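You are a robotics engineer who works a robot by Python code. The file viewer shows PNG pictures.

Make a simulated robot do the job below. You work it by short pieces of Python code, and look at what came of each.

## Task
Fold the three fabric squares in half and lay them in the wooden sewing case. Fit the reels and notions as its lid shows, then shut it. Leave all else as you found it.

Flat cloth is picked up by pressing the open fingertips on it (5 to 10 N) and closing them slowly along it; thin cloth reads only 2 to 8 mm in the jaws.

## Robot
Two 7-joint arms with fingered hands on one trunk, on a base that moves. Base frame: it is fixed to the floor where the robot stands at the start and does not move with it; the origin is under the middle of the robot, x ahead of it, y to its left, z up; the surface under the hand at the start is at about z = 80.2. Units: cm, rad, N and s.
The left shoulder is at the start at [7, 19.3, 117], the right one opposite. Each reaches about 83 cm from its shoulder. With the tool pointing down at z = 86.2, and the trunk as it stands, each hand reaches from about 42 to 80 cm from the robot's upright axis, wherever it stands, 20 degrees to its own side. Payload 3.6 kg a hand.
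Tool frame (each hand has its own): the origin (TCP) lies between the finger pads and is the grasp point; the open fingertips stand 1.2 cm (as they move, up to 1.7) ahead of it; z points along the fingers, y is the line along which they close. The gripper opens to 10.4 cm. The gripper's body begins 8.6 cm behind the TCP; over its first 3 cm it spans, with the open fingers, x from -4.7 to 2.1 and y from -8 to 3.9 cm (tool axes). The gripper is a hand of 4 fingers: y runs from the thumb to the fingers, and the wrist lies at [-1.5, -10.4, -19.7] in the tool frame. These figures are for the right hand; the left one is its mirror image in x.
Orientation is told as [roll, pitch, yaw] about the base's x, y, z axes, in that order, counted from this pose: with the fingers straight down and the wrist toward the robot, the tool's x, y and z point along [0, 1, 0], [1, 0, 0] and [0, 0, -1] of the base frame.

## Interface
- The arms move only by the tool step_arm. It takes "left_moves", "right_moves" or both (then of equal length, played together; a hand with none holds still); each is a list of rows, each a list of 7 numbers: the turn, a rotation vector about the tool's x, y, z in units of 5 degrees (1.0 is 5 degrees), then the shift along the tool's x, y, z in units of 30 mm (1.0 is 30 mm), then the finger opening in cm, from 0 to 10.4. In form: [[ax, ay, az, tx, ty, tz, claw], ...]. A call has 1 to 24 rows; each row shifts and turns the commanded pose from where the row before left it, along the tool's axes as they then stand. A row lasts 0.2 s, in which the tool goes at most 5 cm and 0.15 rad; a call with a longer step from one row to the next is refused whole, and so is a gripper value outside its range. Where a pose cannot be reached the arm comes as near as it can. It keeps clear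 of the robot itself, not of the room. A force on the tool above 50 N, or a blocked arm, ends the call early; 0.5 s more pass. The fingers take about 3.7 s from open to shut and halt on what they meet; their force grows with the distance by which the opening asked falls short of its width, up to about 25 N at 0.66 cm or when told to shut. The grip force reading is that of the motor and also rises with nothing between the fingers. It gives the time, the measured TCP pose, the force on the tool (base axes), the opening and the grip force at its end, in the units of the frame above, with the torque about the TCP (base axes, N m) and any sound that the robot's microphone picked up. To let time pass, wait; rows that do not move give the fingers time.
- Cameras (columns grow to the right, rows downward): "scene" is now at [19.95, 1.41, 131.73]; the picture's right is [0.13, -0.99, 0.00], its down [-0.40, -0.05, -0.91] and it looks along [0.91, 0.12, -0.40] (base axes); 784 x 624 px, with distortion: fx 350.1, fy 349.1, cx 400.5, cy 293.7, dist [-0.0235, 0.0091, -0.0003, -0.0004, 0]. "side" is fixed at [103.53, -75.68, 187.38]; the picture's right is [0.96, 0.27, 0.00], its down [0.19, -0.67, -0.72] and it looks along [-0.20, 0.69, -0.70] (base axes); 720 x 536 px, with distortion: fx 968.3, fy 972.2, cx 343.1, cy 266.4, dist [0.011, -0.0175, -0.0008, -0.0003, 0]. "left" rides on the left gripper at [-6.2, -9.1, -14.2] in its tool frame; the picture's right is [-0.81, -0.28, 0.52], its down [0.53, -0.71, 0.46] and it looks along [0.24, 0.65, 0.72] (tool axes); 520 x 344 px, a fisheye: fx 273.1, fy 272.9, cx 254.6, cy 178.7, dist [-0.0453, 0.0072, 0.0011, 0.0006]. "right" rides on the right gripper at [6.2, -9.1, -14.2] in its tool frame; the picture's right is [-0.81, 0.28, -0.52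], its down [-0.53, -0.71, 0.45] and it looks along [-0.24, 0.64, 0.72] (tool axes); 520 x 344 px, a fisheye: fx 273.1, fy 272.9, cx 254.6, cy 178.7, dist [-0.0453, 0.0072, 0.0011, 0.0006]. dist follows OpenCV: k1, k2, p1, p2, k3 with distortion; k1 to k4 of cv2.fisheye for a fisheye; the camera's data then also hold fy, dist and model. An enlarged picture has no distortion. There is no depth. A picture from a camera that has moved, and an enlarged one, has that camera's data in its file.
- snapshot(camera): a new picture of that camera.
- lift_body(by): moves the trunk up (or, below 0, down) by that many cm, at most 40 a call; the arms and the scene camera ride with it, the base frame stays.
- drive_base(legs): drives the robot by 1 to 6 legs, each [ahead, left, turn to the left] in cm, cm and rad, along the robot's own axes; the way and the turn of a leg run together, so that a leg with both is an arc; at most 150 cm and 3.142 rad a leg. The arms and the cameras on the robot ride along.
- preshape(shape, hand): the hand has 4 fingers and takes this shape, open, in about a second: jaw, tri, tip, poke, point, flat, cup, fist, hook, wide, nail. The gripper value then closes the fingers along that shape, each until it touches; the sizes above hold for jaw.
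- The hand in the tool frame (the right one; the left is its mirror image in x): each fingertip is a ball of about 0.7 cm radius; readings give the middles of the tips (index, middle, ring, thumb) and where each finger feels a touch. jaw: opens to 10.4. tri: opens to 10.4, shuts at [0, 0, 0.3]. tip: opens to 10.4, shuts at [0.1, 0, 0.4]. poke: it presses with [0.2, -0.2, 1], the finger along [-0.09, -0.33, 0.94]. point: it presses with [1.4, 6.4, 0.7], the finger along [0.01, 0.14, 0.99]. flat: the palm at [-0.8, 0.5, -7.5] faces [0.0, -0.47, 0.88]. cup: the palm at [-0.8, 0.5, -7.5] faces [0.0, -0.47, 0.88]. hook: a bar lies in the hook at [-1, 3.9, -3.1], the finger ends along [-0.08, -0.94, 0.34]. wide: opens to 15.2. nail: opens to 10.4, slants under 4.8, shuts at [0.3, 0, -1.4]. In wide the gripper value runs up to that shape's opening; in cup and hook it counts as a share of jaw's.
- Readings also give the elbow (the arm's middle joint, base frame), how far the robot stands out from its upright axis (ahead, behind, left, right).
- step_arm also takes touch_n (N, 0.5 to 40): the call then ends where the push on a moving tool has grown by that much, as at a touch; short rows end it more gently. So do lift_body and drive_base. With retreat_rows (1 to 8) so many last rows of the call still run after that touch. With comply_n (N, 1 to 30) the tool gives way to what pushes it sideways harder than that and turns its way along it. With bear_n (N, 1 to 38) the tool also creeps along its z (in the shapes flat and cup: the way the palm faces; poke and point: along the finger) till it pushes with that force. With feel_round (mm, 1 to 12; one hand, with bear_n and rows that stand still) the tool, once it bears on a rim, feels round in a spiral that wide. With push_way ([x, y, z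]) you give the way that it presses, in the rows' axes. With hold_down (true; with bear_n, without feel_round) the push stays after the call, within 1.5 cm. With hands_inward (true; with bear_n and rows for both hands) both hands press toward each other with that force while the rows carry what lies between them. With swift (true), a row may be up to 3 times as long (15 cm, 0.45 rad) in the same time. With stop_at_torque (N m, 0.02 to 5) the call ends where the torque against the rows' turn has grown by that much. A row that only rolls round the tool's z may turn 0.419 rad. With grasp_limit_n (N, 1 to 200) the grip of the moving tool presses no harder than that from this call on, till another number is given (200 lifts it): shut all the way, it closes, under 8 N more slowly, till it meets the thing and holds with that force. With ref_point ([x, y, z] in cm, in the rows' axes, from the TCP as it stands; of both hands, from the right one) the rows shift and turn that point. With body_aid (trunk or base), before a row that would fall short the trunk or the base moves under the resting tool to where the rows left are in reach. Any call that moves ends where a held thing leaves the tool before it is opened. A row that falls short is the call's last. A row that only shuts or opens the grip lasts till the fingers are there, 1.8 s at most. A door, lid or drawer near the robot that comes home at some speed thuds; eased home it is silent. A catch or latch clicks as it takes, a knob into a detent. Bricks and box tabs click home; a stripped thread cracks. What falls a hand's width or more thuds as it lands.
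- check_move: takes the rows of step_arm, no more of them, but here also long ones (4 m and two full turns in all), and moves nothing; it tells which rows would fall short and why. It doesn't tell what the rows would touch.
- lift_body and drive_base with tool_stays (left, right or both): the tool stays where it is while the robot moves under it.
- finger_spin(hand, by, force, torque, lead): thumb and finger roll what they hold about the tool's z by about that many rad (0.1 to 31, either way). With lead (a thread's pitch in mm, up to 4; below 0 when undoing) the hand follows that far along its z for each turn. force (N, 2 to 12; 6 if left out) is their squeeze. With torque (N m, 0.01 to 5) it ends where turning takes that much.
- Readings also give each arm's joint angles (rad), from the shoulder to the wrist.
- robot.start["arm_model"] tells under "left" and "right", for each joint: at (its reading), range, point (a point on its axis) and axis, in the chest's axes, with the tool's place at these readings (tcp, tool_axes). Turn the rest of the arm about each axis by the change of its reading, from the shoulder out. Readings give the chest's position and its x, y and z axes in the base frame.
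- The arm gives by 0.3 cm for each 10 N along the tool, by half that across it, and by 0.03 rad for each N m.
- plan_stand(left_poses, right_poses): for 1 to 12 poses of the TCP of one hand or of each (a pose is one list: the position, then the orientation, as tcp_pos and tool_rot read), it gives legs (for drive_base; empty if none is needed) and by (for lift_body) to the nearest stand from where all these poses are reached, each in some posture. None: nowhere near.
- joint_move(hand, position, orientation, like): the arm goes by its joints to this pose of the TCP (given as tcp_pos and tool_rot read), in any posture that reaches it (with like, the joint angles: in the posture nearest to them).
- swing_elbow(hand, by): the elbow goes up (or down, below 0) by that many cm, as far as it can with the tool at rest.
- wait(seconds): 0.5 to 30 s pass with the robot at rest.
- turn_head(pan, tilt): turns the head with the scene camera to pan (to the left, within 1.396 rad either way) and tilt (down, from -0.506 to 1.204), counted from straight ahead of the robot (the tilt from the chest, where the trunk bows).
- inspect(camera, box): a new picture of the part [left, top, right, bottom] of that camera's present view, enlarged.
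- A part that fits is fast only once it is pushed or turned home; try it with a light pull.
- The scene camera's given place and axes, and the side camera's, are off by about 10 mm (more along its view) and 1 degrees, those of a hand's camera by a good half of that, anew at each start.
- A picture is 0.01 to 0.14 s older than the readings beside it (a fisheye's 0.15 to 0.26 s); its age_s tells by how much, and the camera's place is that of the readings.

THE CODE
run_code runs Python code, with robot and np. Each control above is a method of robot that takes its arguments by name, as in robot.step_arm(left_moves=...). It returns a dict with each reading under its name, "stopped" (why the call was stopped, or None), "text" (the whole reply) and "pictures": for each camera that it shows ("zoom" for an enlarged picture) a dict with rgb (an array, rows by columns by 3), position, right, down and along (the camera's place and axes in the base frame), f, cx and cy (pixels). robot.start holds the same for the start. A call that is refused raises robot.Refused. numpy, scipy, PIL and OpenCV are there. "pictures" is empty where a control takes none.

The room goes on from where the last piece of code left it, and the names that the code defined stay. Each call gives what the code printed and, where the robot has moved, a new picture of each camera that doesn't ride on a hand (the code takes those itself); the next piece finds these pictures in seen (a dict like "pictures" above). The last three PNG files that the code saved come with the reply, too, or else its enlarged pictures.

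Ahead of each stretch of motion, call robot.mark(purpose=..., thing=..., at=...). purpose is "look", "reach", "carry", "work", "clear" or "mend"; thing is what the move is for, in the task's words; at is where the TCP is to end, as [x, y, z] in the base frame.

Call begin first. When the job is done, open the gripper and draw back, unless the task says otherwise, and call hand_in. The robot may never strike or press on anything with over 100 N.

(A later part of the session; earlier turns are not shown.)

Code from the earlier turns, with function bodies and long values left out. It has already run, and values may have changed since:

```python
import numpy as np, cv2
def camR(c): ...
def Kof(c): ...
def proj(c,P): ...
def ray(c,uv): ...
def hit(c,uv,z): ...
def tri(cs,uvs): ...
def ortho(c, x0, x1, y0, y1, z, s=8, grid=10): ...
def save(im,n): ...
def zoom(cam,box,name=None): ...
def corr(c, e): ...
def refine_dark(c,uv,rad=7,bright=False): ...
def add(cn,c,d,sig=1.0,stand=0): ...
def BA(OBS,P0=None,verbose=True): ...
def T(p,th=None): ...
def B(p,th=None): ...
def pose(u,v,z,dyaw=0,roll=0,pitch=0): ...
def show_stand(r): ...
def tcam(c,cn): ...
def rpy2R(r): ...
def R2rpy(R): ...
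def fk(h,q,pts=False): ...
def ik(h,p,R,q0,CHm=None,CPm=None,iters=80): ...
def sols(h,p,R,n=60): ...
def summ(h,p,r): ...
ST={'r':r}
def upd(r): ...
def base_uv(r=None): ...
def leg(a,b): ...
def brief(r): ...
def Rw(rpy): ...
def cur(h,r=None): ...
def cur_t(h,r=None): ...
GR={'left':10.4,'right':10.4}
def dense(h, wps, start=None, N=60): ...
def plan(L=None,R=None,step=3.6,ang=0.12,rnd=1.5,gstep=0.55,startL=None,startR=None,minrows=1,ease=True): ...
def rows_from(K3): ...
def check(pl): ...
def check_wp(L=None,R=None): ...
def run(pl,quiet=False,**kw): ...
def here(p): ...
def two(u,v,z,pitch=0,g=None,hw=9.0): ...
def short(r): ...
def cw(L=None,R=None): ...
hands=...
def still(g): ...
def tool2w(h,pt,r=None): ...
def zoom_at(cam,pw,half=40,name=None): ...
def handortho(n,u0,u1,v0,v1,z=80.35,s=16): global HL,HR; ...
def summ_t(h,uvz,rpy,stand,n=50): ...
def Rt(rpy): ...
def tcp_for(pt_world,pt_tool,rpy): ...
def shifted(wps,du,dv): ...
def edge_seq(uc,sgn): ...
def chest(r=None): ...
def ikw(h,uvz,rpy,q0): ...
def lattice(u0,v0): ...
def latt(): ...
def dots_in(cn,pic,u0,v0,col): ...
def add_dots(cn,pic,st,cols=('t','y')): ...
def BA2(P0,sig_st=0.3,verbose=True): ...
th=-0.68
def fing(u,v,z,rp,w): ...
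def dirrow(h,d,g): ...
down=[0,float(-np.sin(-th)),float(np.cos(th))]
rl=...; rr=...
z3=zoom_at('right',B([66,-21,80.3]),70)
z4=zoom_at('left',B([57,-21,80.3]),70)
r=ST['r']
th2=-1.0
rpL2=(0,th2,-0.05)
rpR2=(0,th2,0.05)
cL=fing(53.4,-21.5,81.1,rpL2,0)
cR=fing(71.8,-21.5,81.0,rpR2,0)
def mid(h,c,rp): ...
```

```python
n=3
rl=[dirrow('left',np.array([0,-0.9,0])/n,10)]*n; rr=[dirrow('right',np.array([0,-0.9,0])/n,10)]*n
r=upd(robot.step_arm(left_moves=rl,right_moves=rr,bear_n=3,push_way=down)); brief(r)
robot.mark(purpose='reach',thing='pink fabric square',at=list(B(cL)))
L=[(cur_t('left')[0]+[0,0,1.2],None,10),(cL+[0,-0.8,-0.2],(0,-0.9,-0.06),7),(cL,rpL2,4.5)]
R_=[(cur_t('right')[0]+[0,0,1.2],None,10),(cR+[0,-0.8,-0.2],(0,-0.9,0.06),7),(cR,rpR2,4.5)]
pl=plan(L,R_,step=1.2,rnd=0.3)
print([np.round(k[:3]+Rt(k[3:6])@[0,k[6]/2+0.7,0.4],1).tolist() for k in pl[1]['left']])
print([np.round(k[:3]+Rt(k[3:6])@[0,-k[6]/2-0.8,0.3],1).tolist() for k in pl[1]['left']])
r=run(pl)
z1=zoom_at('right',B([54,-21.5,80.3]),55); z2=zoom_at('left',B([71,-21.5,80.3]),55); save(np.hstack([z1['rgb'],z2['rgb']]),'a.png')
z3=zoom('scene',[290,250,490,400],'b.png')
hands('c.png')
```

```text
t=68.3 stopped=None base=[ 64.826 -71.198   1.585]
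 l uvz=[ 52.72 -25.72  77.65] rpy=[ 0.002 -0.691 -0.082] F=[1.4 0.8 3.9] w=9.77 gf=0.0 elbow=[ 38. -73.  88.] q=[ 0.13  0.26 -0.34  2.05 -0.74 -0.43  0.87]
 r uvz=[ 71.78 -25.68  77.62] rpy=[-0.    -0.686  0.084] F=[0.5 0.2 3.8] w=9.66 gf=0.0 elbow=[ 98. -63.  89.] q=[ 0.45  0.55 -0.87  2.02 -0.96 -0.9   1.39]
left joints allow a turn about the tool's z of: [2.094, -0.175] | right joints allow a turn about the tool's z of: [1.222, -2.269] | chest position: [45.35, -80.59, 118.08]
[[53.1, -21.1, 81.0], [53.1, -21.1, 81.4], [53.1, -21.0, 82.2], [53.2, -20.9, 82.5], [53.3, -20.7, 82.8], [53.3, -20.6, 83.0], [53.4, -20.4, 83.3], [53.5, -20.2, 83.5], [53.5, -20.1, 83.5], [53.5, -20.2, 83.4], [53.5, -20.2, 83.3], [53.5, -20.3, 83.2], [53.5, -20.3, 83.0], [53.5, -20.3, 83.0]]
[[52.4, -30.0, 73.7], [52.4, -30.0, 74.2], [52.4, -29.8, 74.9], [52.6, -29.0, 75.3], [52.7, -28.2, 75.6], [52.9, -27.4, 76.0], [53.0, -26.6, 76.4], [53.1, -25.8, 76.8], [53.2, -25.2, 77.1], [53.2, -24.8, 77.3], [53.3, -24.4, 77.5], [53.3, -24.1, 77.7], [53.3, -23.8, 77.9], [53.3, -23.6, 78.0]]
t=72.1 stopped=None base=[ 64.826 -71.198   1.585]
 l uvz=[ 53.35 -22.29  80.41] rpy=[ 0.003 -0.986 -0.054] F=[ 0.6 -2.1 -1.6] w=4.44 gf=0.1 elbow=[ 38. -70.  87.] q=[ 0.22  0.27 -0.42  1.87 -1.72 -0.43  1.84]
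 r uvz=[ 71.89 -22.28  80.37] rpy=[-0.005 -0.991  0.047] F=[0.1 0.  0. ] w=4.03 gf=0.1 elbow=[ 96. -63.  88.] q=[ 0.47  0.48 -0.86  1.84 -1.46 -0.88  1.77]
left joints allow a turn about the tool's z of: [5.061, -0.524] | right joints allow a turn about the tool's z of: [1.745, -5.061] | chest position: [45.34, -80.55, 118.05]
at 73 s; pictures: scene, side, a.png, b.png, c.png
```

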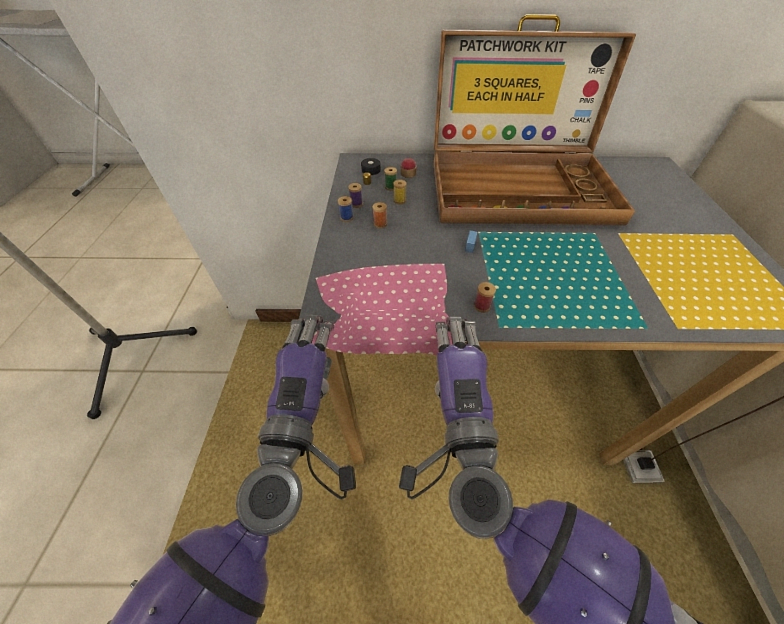

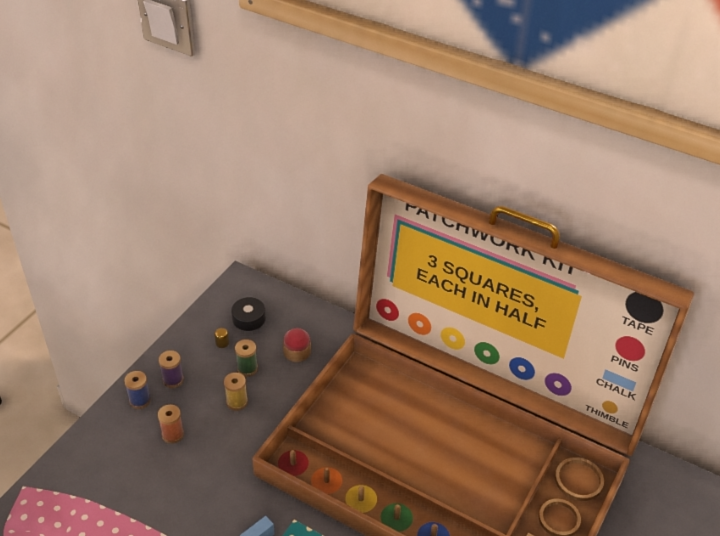

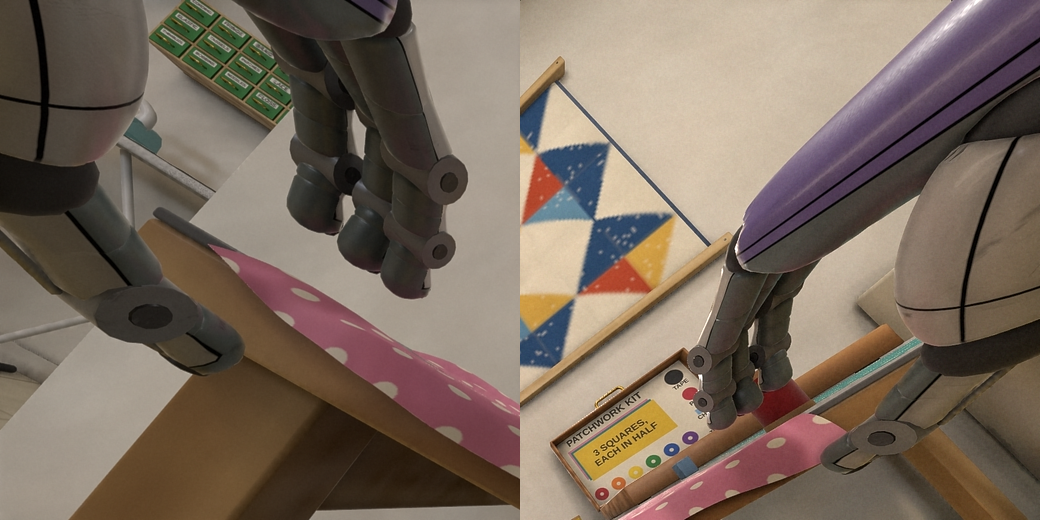

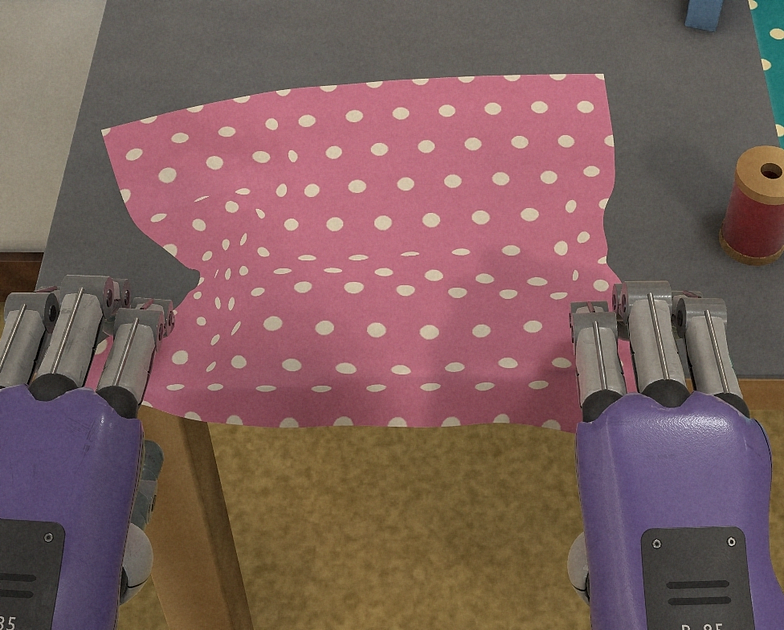

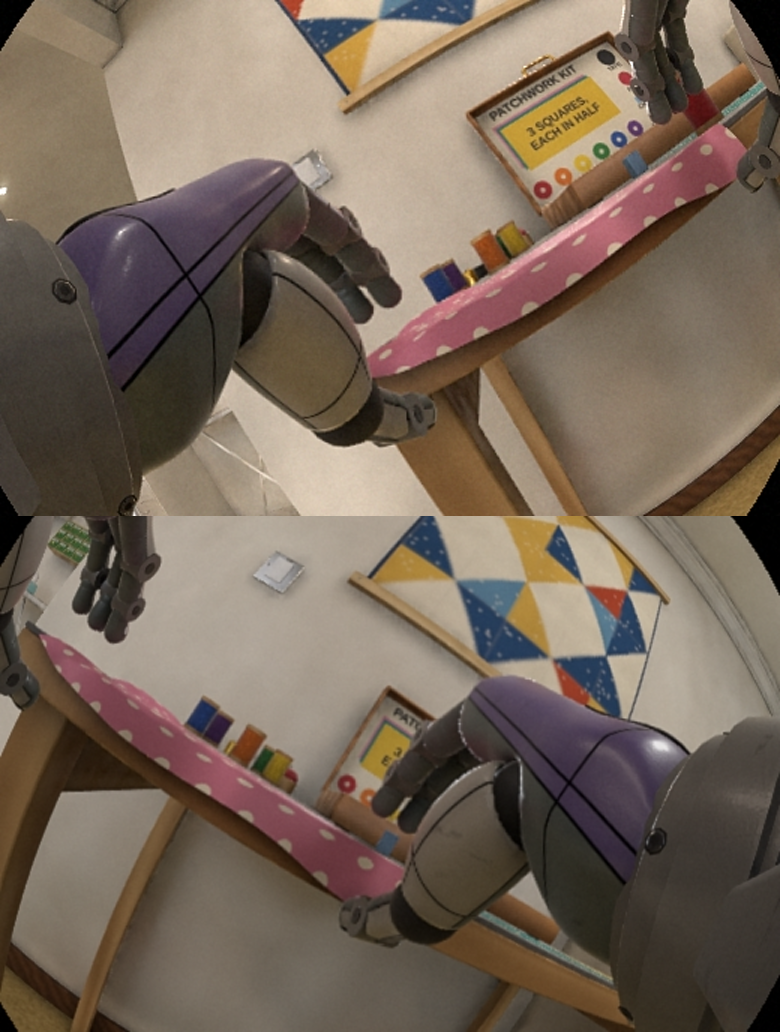

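```python
def edge_pts(pic,cn):
    im=pic['rgb'].astype(int); m=((im[...,0]>im[...,1]*1.28)&(im[...,2]>im[...,1]*1.05)&(im[...,0]>im[...,2]*1.05)&(im[...,0]>80))
    return m
zl=zoom('left',[235,130,375,270],'a.png'); zr=zoom('right',[0,60,140,200],'b.png')
zs=zoom('scene',[310,305,400,375],'c.png')
```

```text
at 73 s; pictures: a.png, b.png, c.png
```

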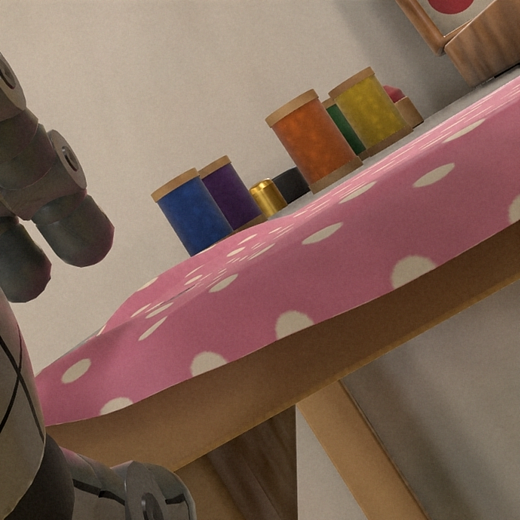

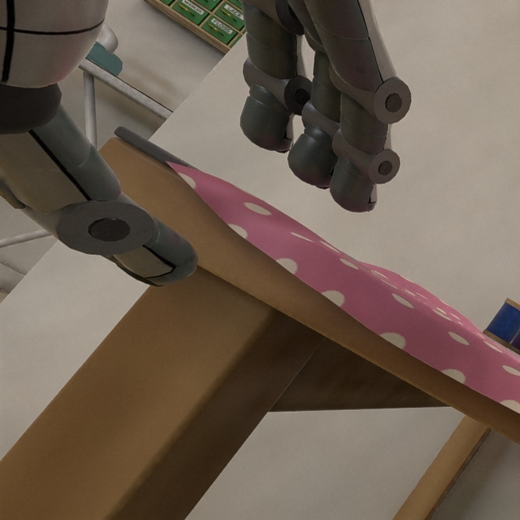

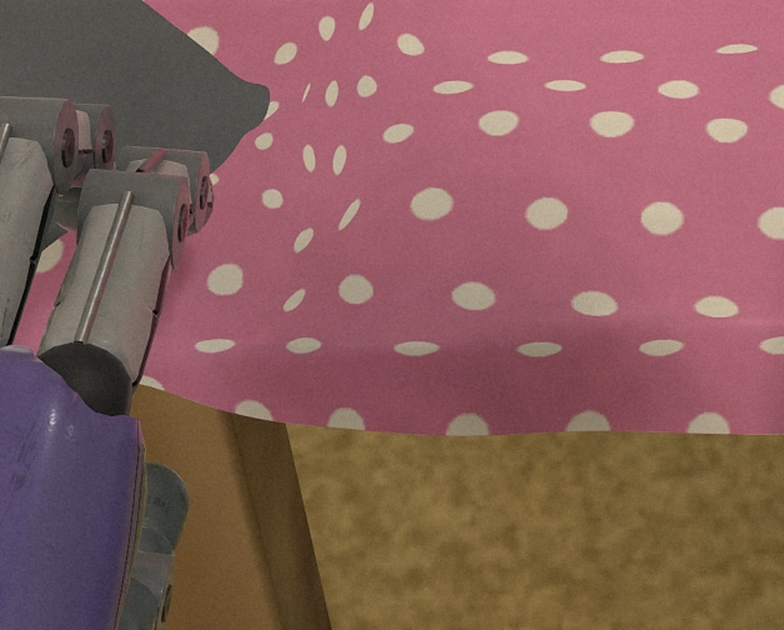

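```python
cs=[tcam(zs,'scene'),tcam(zl,'left'),tcam(zr,'right')]
for a in [((150,384),(117,410),(237,233)),((253,416),(210,371),(286,270)),((346,428),(296,331),(332,302)),((467,435),(416,278),(392,345)),((214,346),(152,328),(301,237)),((303,345),(224,283),(330,246)),((416,348),(322,235),(403,301))]:
    p,e=tri(cs,a); print(np.round(p,2),e)
zl2=zoom('left',[390,50,520,180],'a.png'); zr2=zoom('right',[150,170,290,310],'b.png'); zs2=zoom('scene',[385,305,475,375],'c.png')
```

```text
[ 53.24 -22.14  79.19] [0.15, 0.07, 0.2]
[ 55.27 -22.62  79.  ] [0.06, 0.09, 0.14]
[ 57.   -22.76  78.87] [0.05, 0.1, 0.13]
[ 59.24 -22.72  78.62] [0.03, 0.1, 0.12]
[ 54.59 -21.91  80.18] [0.1, 0.09, 0.18]
[ 56.12 -22.24  80.39] [0.36, 0.25, 0.54]
[ 58.3  -21.78  80.06] [0.06, 0.07, 0.12]
at 73 s; pictures: a.png, b.png, c.png
```

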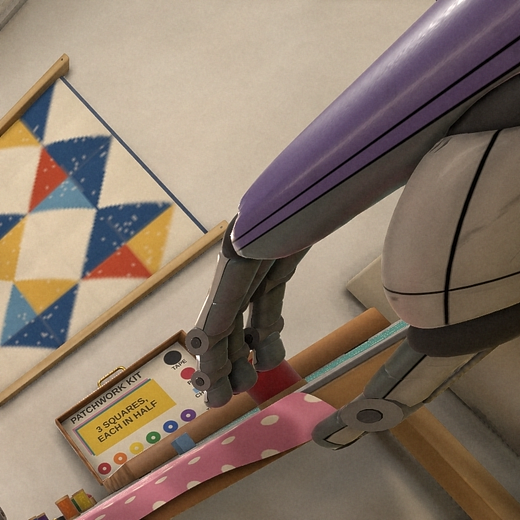

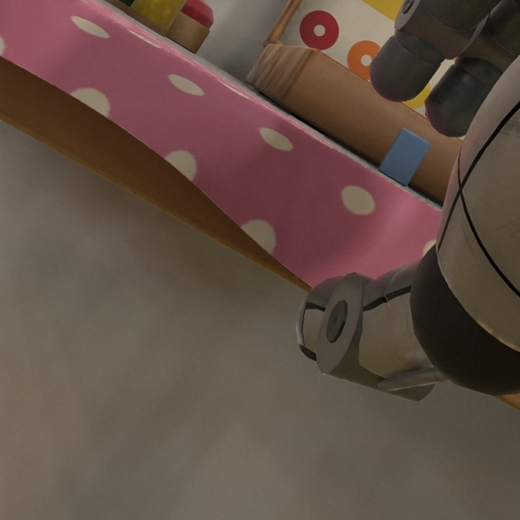

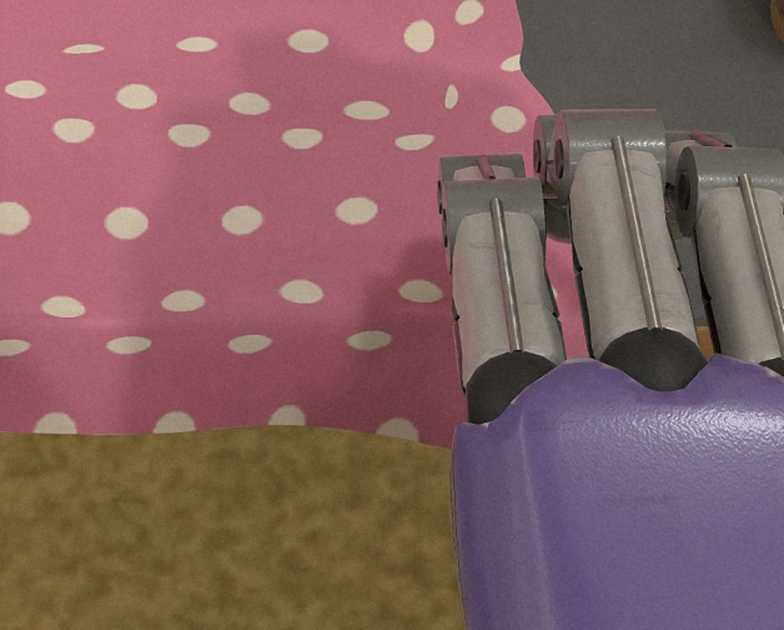

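```python
GR['left']=GR['right']=4.5
def thumb(u,v,z,rp,w): return tcp_for((u,v,z),(0,-(w/2+0.78),0.3),rp)
robot.mark(purpose='reach',thing='pink fabric square',at=list(B(thumb(54.3,-22.25,79.6,rpL2,5))))
def seq(u,rp,zlow):
    return [(thumb(u,-23.5,zlow,rp,5.2),rp,5.2),(thumb(u,-22.15,zlow,rp,5.2),rp,5.2),(thumb(u,-22.15,78.5,rp,5.2),rp,5.2),(thumb(u,-22.25,79.7,rp,5.2),rp,5.2)]
pl=plan(seq(54.3,rpL2,76.8),seq(71.7,rpR2,76.3),step=0.6,rnd=0.15)
print([np.round(k[:3]+Rt(k[3:6])@[0,k[6]/2+0.7,0.4],1).tolist() for k in pl[1]['right']])
c=robot.check_move(left_moves=pl[0]['left'],right_moves=pl[0]['right']); short(c)
r=run(pl)
def tips():
    r=ST['r']
    for h in('left','right'): print(h,[np.round(T(tool2w(h,t)),2).tolist() for t in r[h+'_fingertips']])
tips()
def cross(n='a.png',half=55):
    z1=zoom_at('right',tool2w('left',[0,0,0.5]),half); z2=zoom_at('left',tool2w('right',[0,0,0.5]),half); save(np.hstack([z1['rgb'],z2['rgb']]),n)
cross(); hands('b.png')
```

```text
[[71.8, -20.3, 82.6], [71.7, -20.2, 82.5], [71.6, -20.0, 82.2], [71.5, -19.8, 81.9], [71.5, -19.2, 81.9], [71.5, -18.6, 81.9], [71.5, -18.5, 82.3], [71.5, -18.5, 82.8], [71.5, -18.5, 83.4], [71.5, -18.5, 84.0], [71.5, -18.5, 84.6], [71.5, -18.5, 85.0], [71.5, -18.6, 85.3]]
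    every row is in reach
t=75.3 stopped=None base=[ 64.826 -71.198   1.585]
 l uvz=[ 54.41 -20.67  82.69] rpy=[-0.009 -1.004 -0.044] F=[ 0.8 -2.2 -1.9] w=5.10 gf=0.1 elbow=[ 39. -69.  87.] q=[ 0.26  0.24 -0.43  1.9  -1.6  -0.42  1.7 ]
 r uvz=[ 71.62 -20.69  82.67] rpy=[ 0.007 -1.     0.045] F=[ 0.   0.  -0.2] w=5.08 gf=0.0 elbow=[ 96. -61.  88.] q=[ 0.51  0.48 -0.85  1.88 -1.38 -0.86  1.7 ]
left joints allow a turn about the tool's z of: [5.236, -0.524] | right joints allow a turn about the tool's z of: [1.571, -5.236] | chest position: [45.34, -80.55, 118.09]
left [[55.08, -18.58, 85.26], [53.39, -18.51, 85.29], [51.71, -18.68, 85.46], [54.41, -22.19, 79.66]]
right [[70.92, -18.68, 85.22], [72.53, -18.61, 85.19], [74.32, -18.79, 85.49], [71.66, -22.23, 79.56]]
at 76 s; pictures: scene, side, a.png, b.png
```

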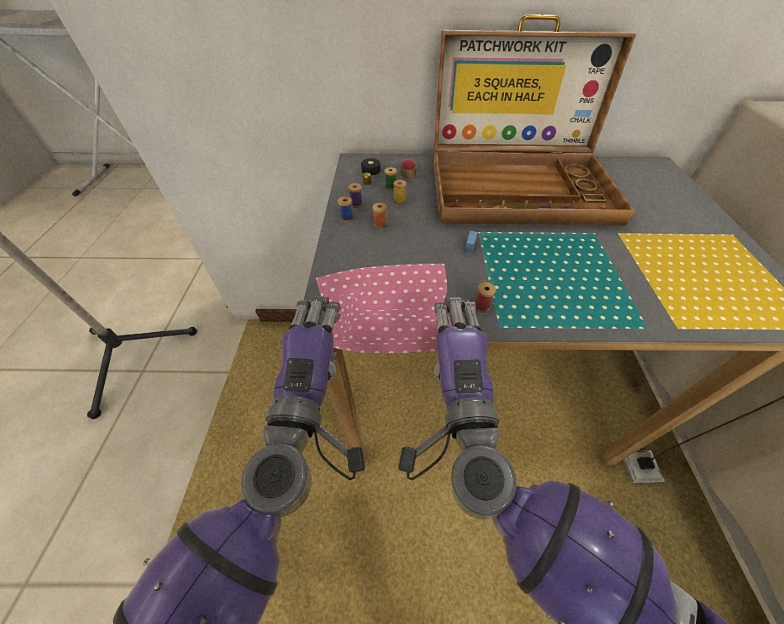

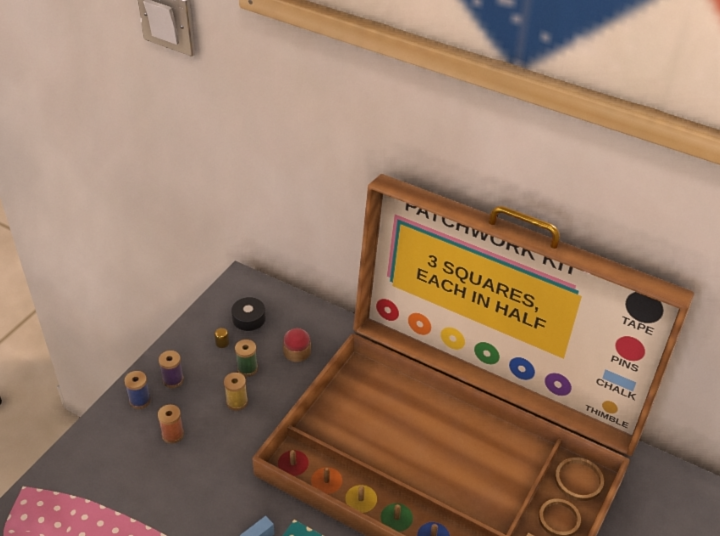

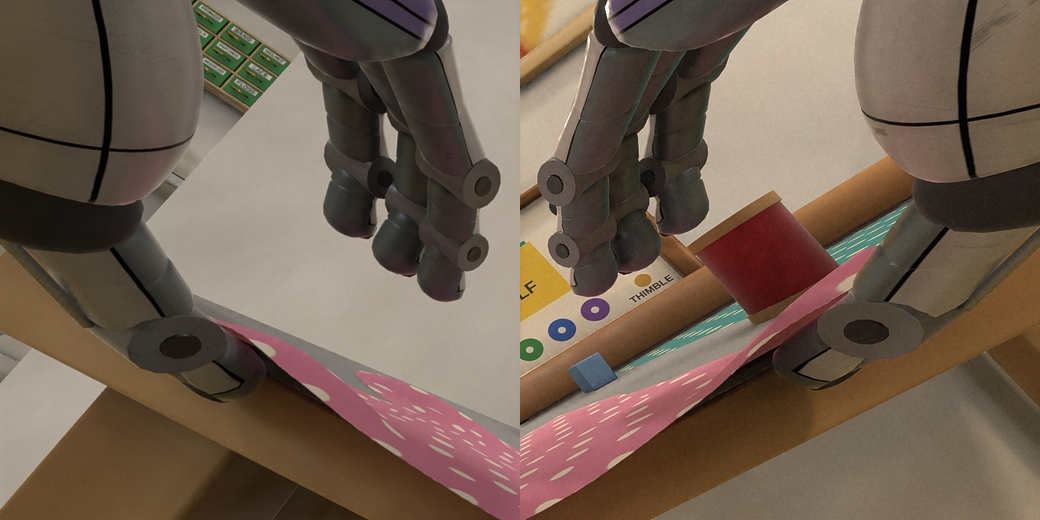

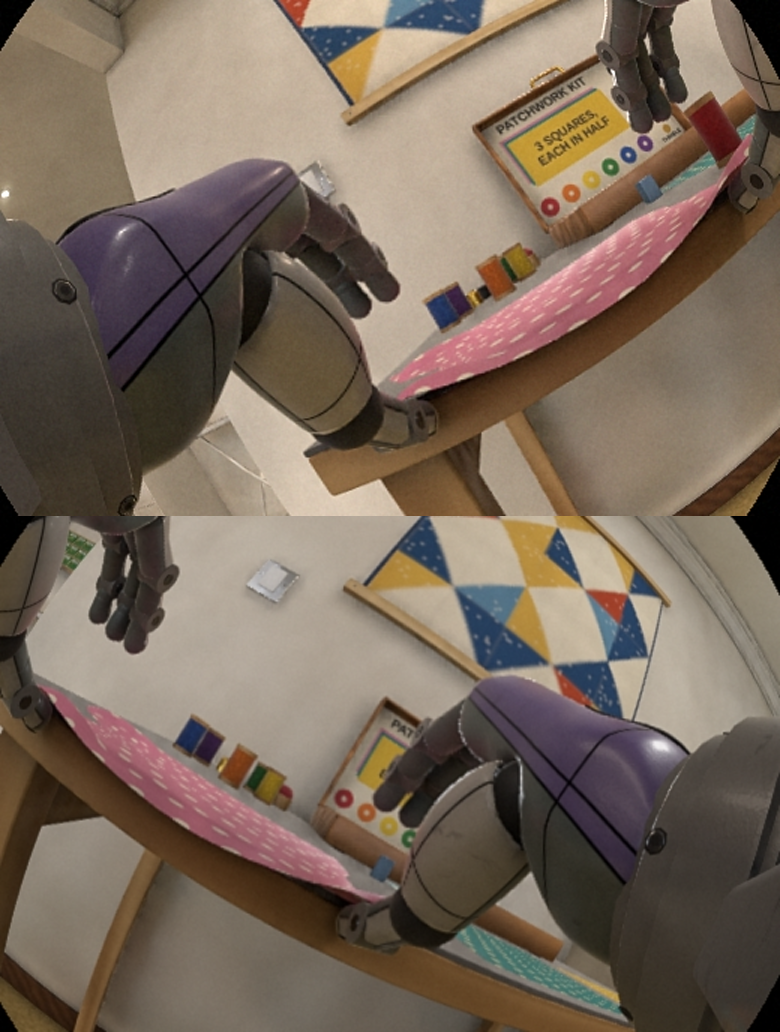

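```python
robot.mark(purpose='work',thing='pink fabric square',at=list(B(thumb(54.4,-22.2,80.05,rpL2,0))))
GR['left']=GR['right']=5.2
pl=plan([(thumb(54.4,-22.2,80.05,rpL2,0),rpL2,0)],[(thumb(71.7,-22.25,80.0,rpR2,0),rpR2,0)],gstep=0.45,rnd=0,ease=False)
for h in pl[0]: pl[0][h]+=[still(0)]*2
r=run(pl,grasp_limit_n=10); tips(); print(r['left_fingertips'],r['right_fingertips'])
cross(half=40)
```

```text
t=78.9 stopped=None base=[ 64.826 -71.198   1.585]
 l uvz=[ 54.36 -22.    80.9 ] rpy=[ 0.005 -1.004 -0.056] F=[ 1.3 -2.2 -0.6] w=0.00 gf=9.5 elbow=[ 38. -69.  87.] q=[ 0.25  0.28 -0.47  1.86 -1.72 -0.48  1.84]
 r uvz=[ 71.67 -21.98  80.89] rpy=[ 0.007 -1.002  0.045] F=[0.1 0.3 1.4] w=0.00 gf=10.2 elbow=[ 96. -62.  88.] q=[ 0.48  0.48 -0.87  1.84 -1.46 -0.88  1.77]
left_mean force: [0.33, -2.38, -1.18] | right_mean force: [0.06, -0.01, 0.59] | left joints allow a turn about the tool's z of: [5.061, -0.698] | right joints allow a turn about the tool's z of: [1.745, -5.061] | chest position: [45.33, -80.56, 118.09]
left [[54.92, -21.54, 80.96], [53.37, -21.33, 81.02], [51.51, -21.75, 80.84], [54.3, -22.11, 79.94]]
right [[70.91, -21.47, 80.9], [72.75, -21.35, 80.83], [74.47, -21.79, 80.77], [71.68, -22.07, 80.04]]
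[[-0.54, 0.31, 0.38], [1.02, 0.43, 0.46], [2.86, 0.0, 0.12], [0.05, -0.87, 0.42]] [[0.73, 0.3, 0.46], [-1.11, 0.26, 0.51], [-2.81, -0.07, 0.1], [-0.01, -0.77, 0.38]]
at 79 s; pictures: scene, side, a.png
```

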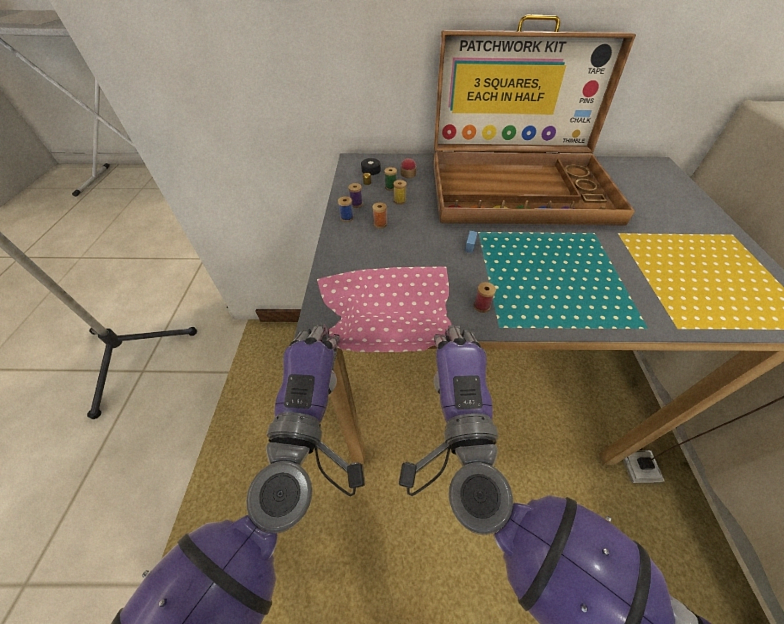

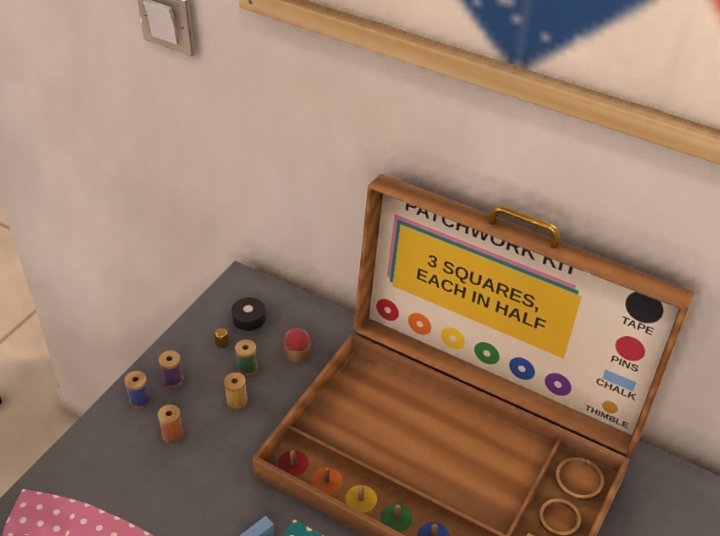

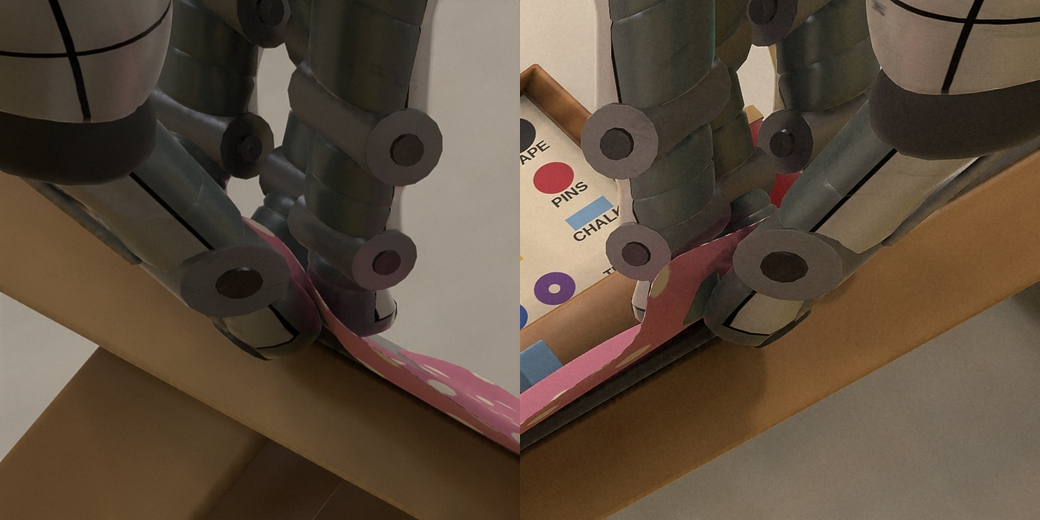

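```python
robot.mark(purpose='carry',thing='pink fabric square',at=list(B([54.3,-24.5,85])))
pl=plan([((54.3,-23.2,82.0),None,0),((54.2,-24.5,85),None,0)],[((71.7,-23.2,82.0),None,0),((71.9,-24.5,85),None,0)],step=0.6,rnd=0.3)
r=run(pl); print(r['left_fingertips'],r['right_fingertips'])
cross(half=60); z3=zoom('scene',[290,250,490,400],'b.png'); hands('c.png')
```

```text
t=81.8 stopped=None base=[ 64.826 -71.198   1.585]
 l uvz=[ 54.21 -24.5   84.99] rpy=[ 0.005 -1.004 -0.056] F=[ 0.9 -2.3 -1.6] w=0.00 gf=10.1 elbow=[ 39. -73.  88.] q=[ 0.14  0.26 -0.42  2.06 -1.52 -0.42  1.57]
 r uvz=[ 71.89 -24.53  84.96] rpy=[ 0.009 -1.     0.045] F=[ 0.1 -0.2 -0.1] w=0.00 gf=10.3 elbow=[ 98. -64.  89.] q=[ 0.41  0.52 -0.84  2.05 -1.37 -0.9   1.61]
left joints allow a turn about the tool's z of: [4.887, -0.524] | right joints allow a turn about the tool's z of: [1.222, -5.061] | chest position: [45.34, -80.55, 118.09]
[[-0.54, 0.28, 0.42], [1.06, 0.33, 0.5], [2.86, 0.0, 0.12], [0.05, -0.87, 0.42]] [[0.59, 0.46, 0.37], [-1.21, 0.1, 0.43], [-2.81, -0.07, 0.1], [-0.01, -0.61, 0.39]]
at 84 s; pictures: scene, side, a.png, b.png, c.png
```

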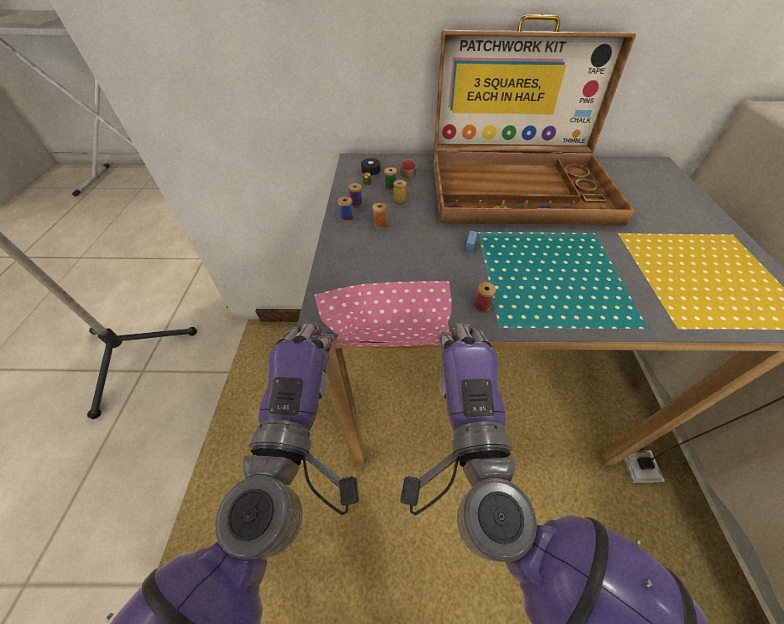

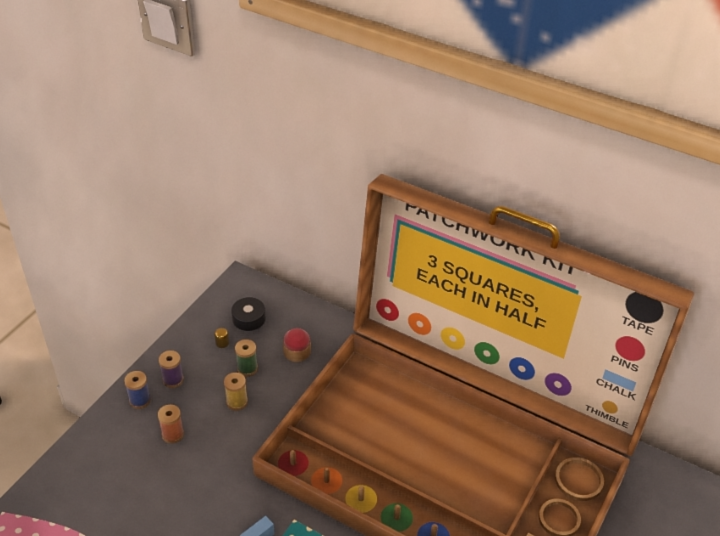

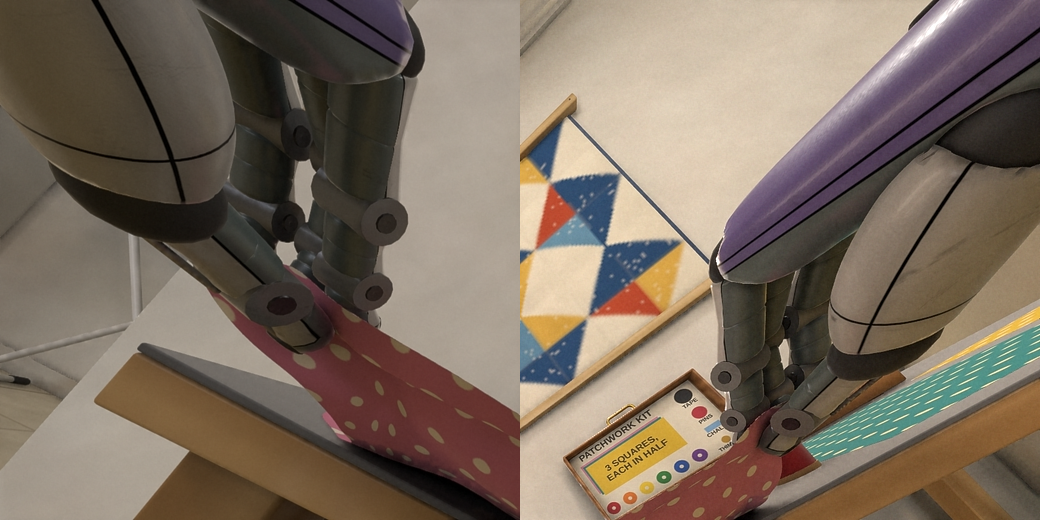

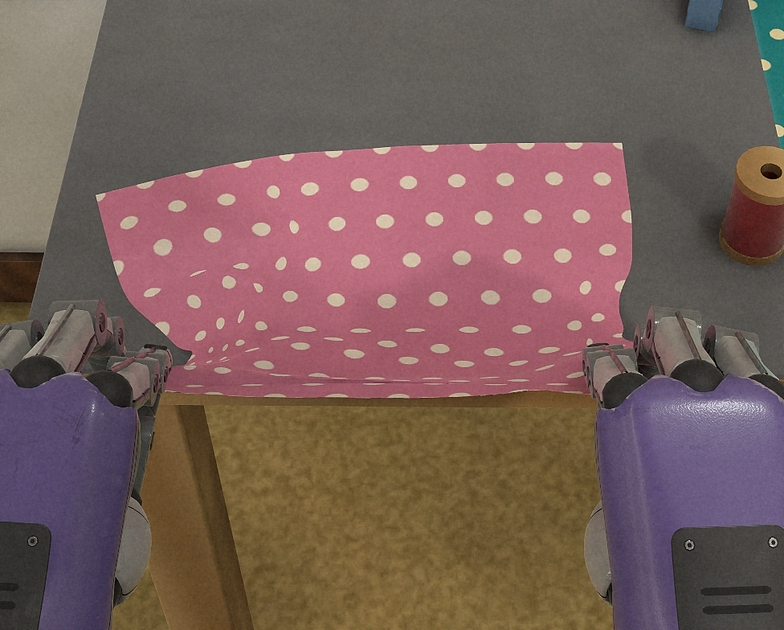

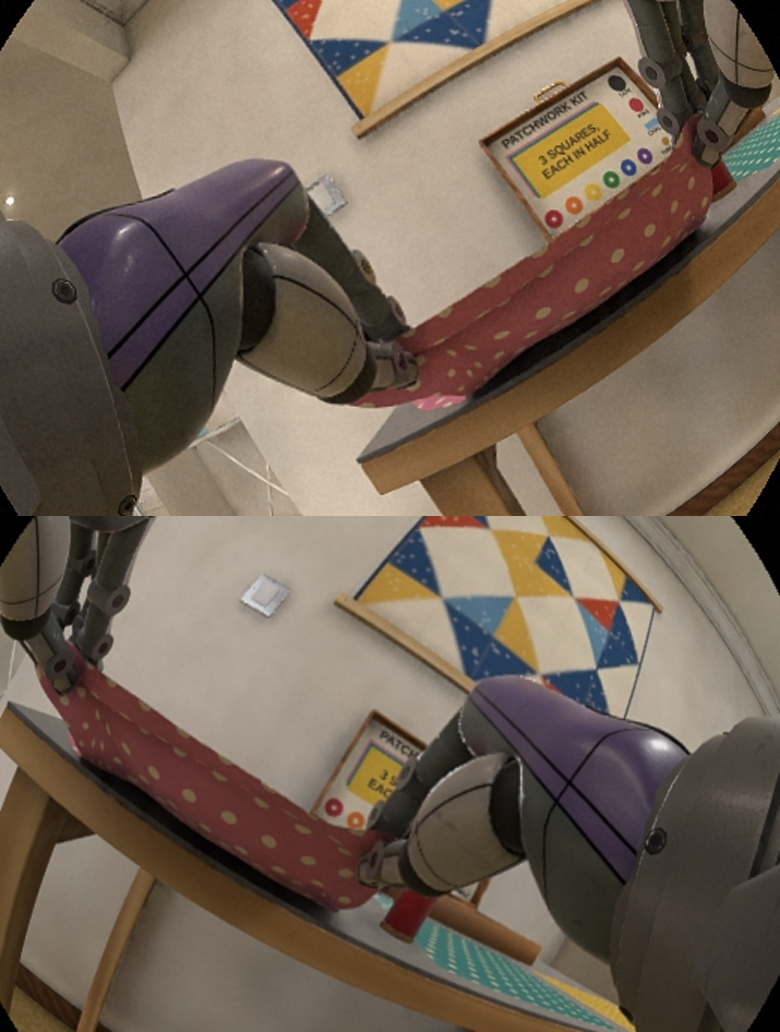

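```python
robot.mark(purpose='carry',thing='pink fabric square',at=list(B([54,-14,109])))
L=[((54.1,-22.5,93),(0,-0.95,-0.05),0),((54.0,-18,102),(0,-0.85,-0.05),0),((54.0,-14,109),(0,-0.75,-0.05),0)]
R_=[((72.0,-22.5,93),(0,-0.95,0.05),0),((72.1,-18,102),(0,-0.85,0.05),0),((72.1,-14,109),(0,-0.75,0.05),0)]
pl=plan(L,R_,step=1.4,rnd=1.0); c=robot.check_move(left_moves=pl[0]['left'],right_moves=pl[0]['right']); short(c)
r=run(pl); print(r['left_fingertips'],r['right_fingertips'])
z3=zoom('scene',[250,60,520,350],'b.png'); hands('c.png')
```

```text
every row is in reach
t=89.5 stopped=None base=[ 64.826 -71.198   1.585]
 l uvz=[ 54.01 -13.87 108.95] rpy=[ 0.002 -0.747 -0.049] F=[ 1.2 -1.5 -1.5] w=0.00 gf=9.2 elbow=[ 37. -46.  94.] q=[ 1.09  0.31 -0.45  2.28 -0.06 -1.42  0.52]
 r uvz=[ 72.03 -13.91 108.94] rpy=[-0.007 -0.75   0.056] F=[-0.4 -0.3 -0.4] w=0.00 gf=9.7 elbow=[ 93. -43.  96.] q=[ 1.18  0.37 -0.61  2.27 -0.12 -1.48  0.68]
left joints allow a turn about the tool's z of: [4.538, -1.047] | right joints allow a turn about the tool's z of: [1.222, -4.538] | chest position: [45.34, -80.54, 118.03]
[[-0.52, 0.43, 0.41], [1.09, 0.35, 0.48], [2.86, 0.0, 0.12], [0.05, -0.87, 0.42]] [[0.67, 0.51, 0.49], [-1.18, 0.19, 0.42], [-2.81, -0.07, 0.1], [-0.01, -0.61, 0.39]]
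at 91 s; pictures: scene, side, b.png, c.png
```

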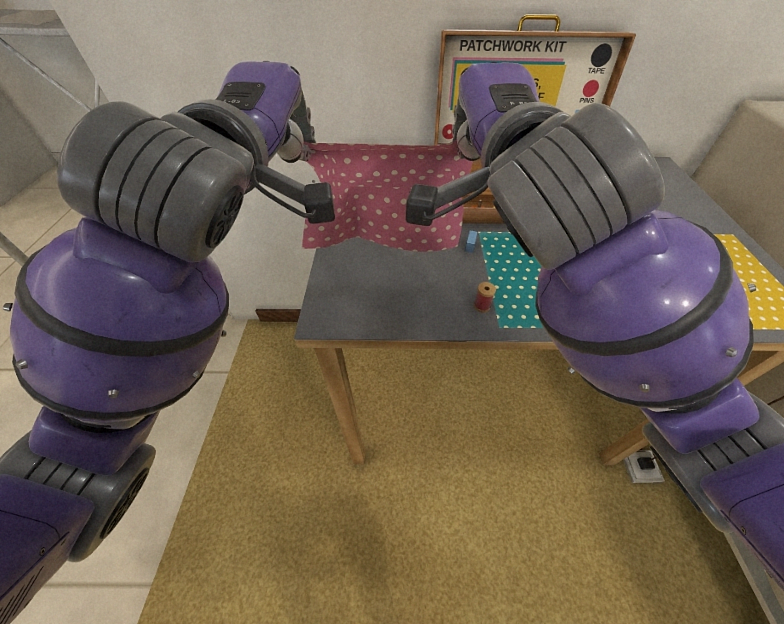

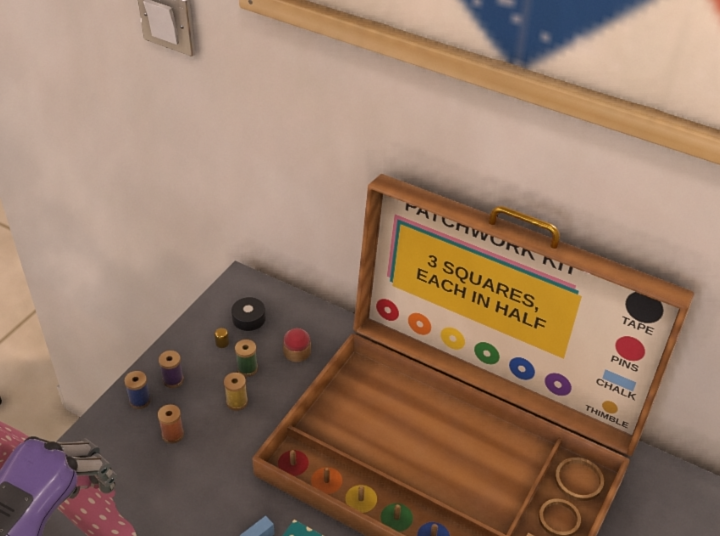

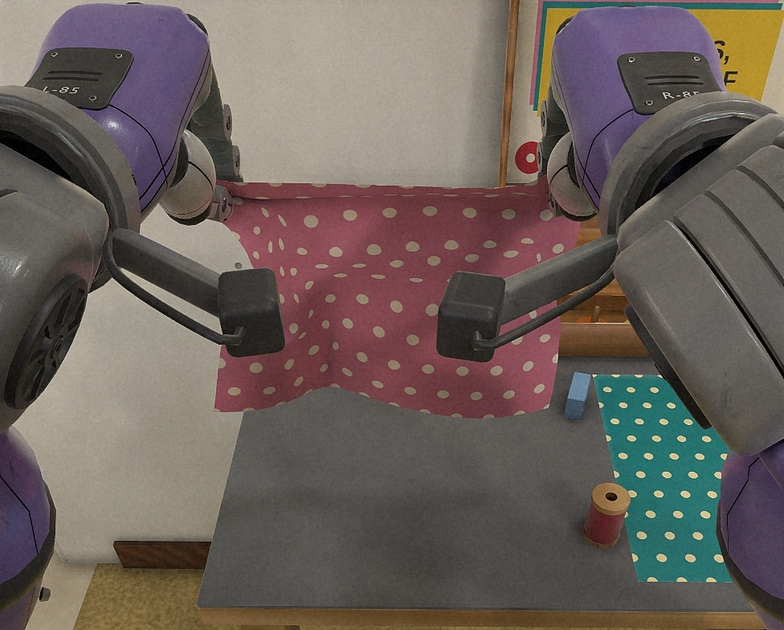

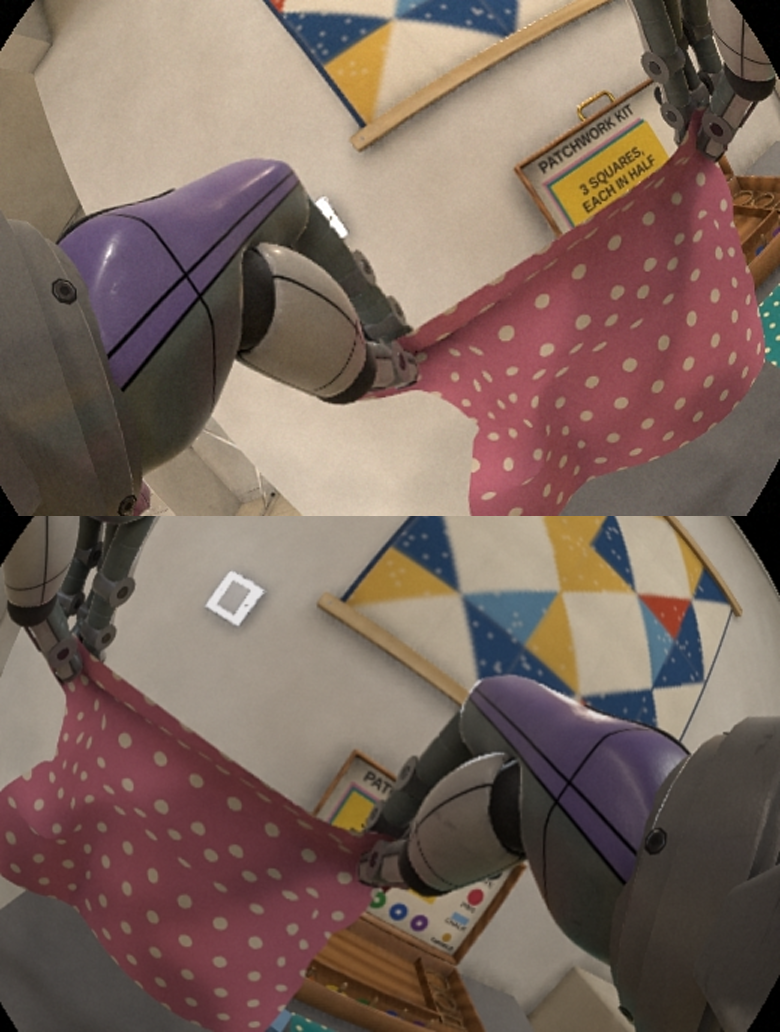

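```python
def hitv(c,uv,v):
    d=ray(c,uv); t=(v-c['position'][1])/d[:,1]; return c['position']+d*t[:,None]
c=tcam(z3,'scene')
for uv in [(215,410),(335,387),(400,408),(470,417),(550,408),(385,187),(385,195),(385,275),(580,222)]:
    print(uv,np.round(hitv(c,uv,-13.3)[0],1))
zl=zoom('left',[300,170,520,344],'a.png'); zr=zoom('right',[0,150,230,344],'b.png'); zs=zoom('scene',[290,130,480,270],'c.png')
```

```text
(215, 410) [ 50.5 -13.3  92.8]
(335, 387) [ 59.  -13.3  95. ]
(400, 408) [ 63.3 -13.3  93.2]
(470, 417) [ 68.1 -13.3  92.4]
(550, 408) [ 73.6 -13.3  93.3]
(385, 187) [ 62.8 -13.3 108.7]
(385, 195) [ 62.8 -13.3 108.2]
(385, 275) [ 62.6 -13.3 103.4]
(580, 222) [ 73.4 -13.3 106.8]
at 95 s; pictures: a.png, b.png, c.png
```

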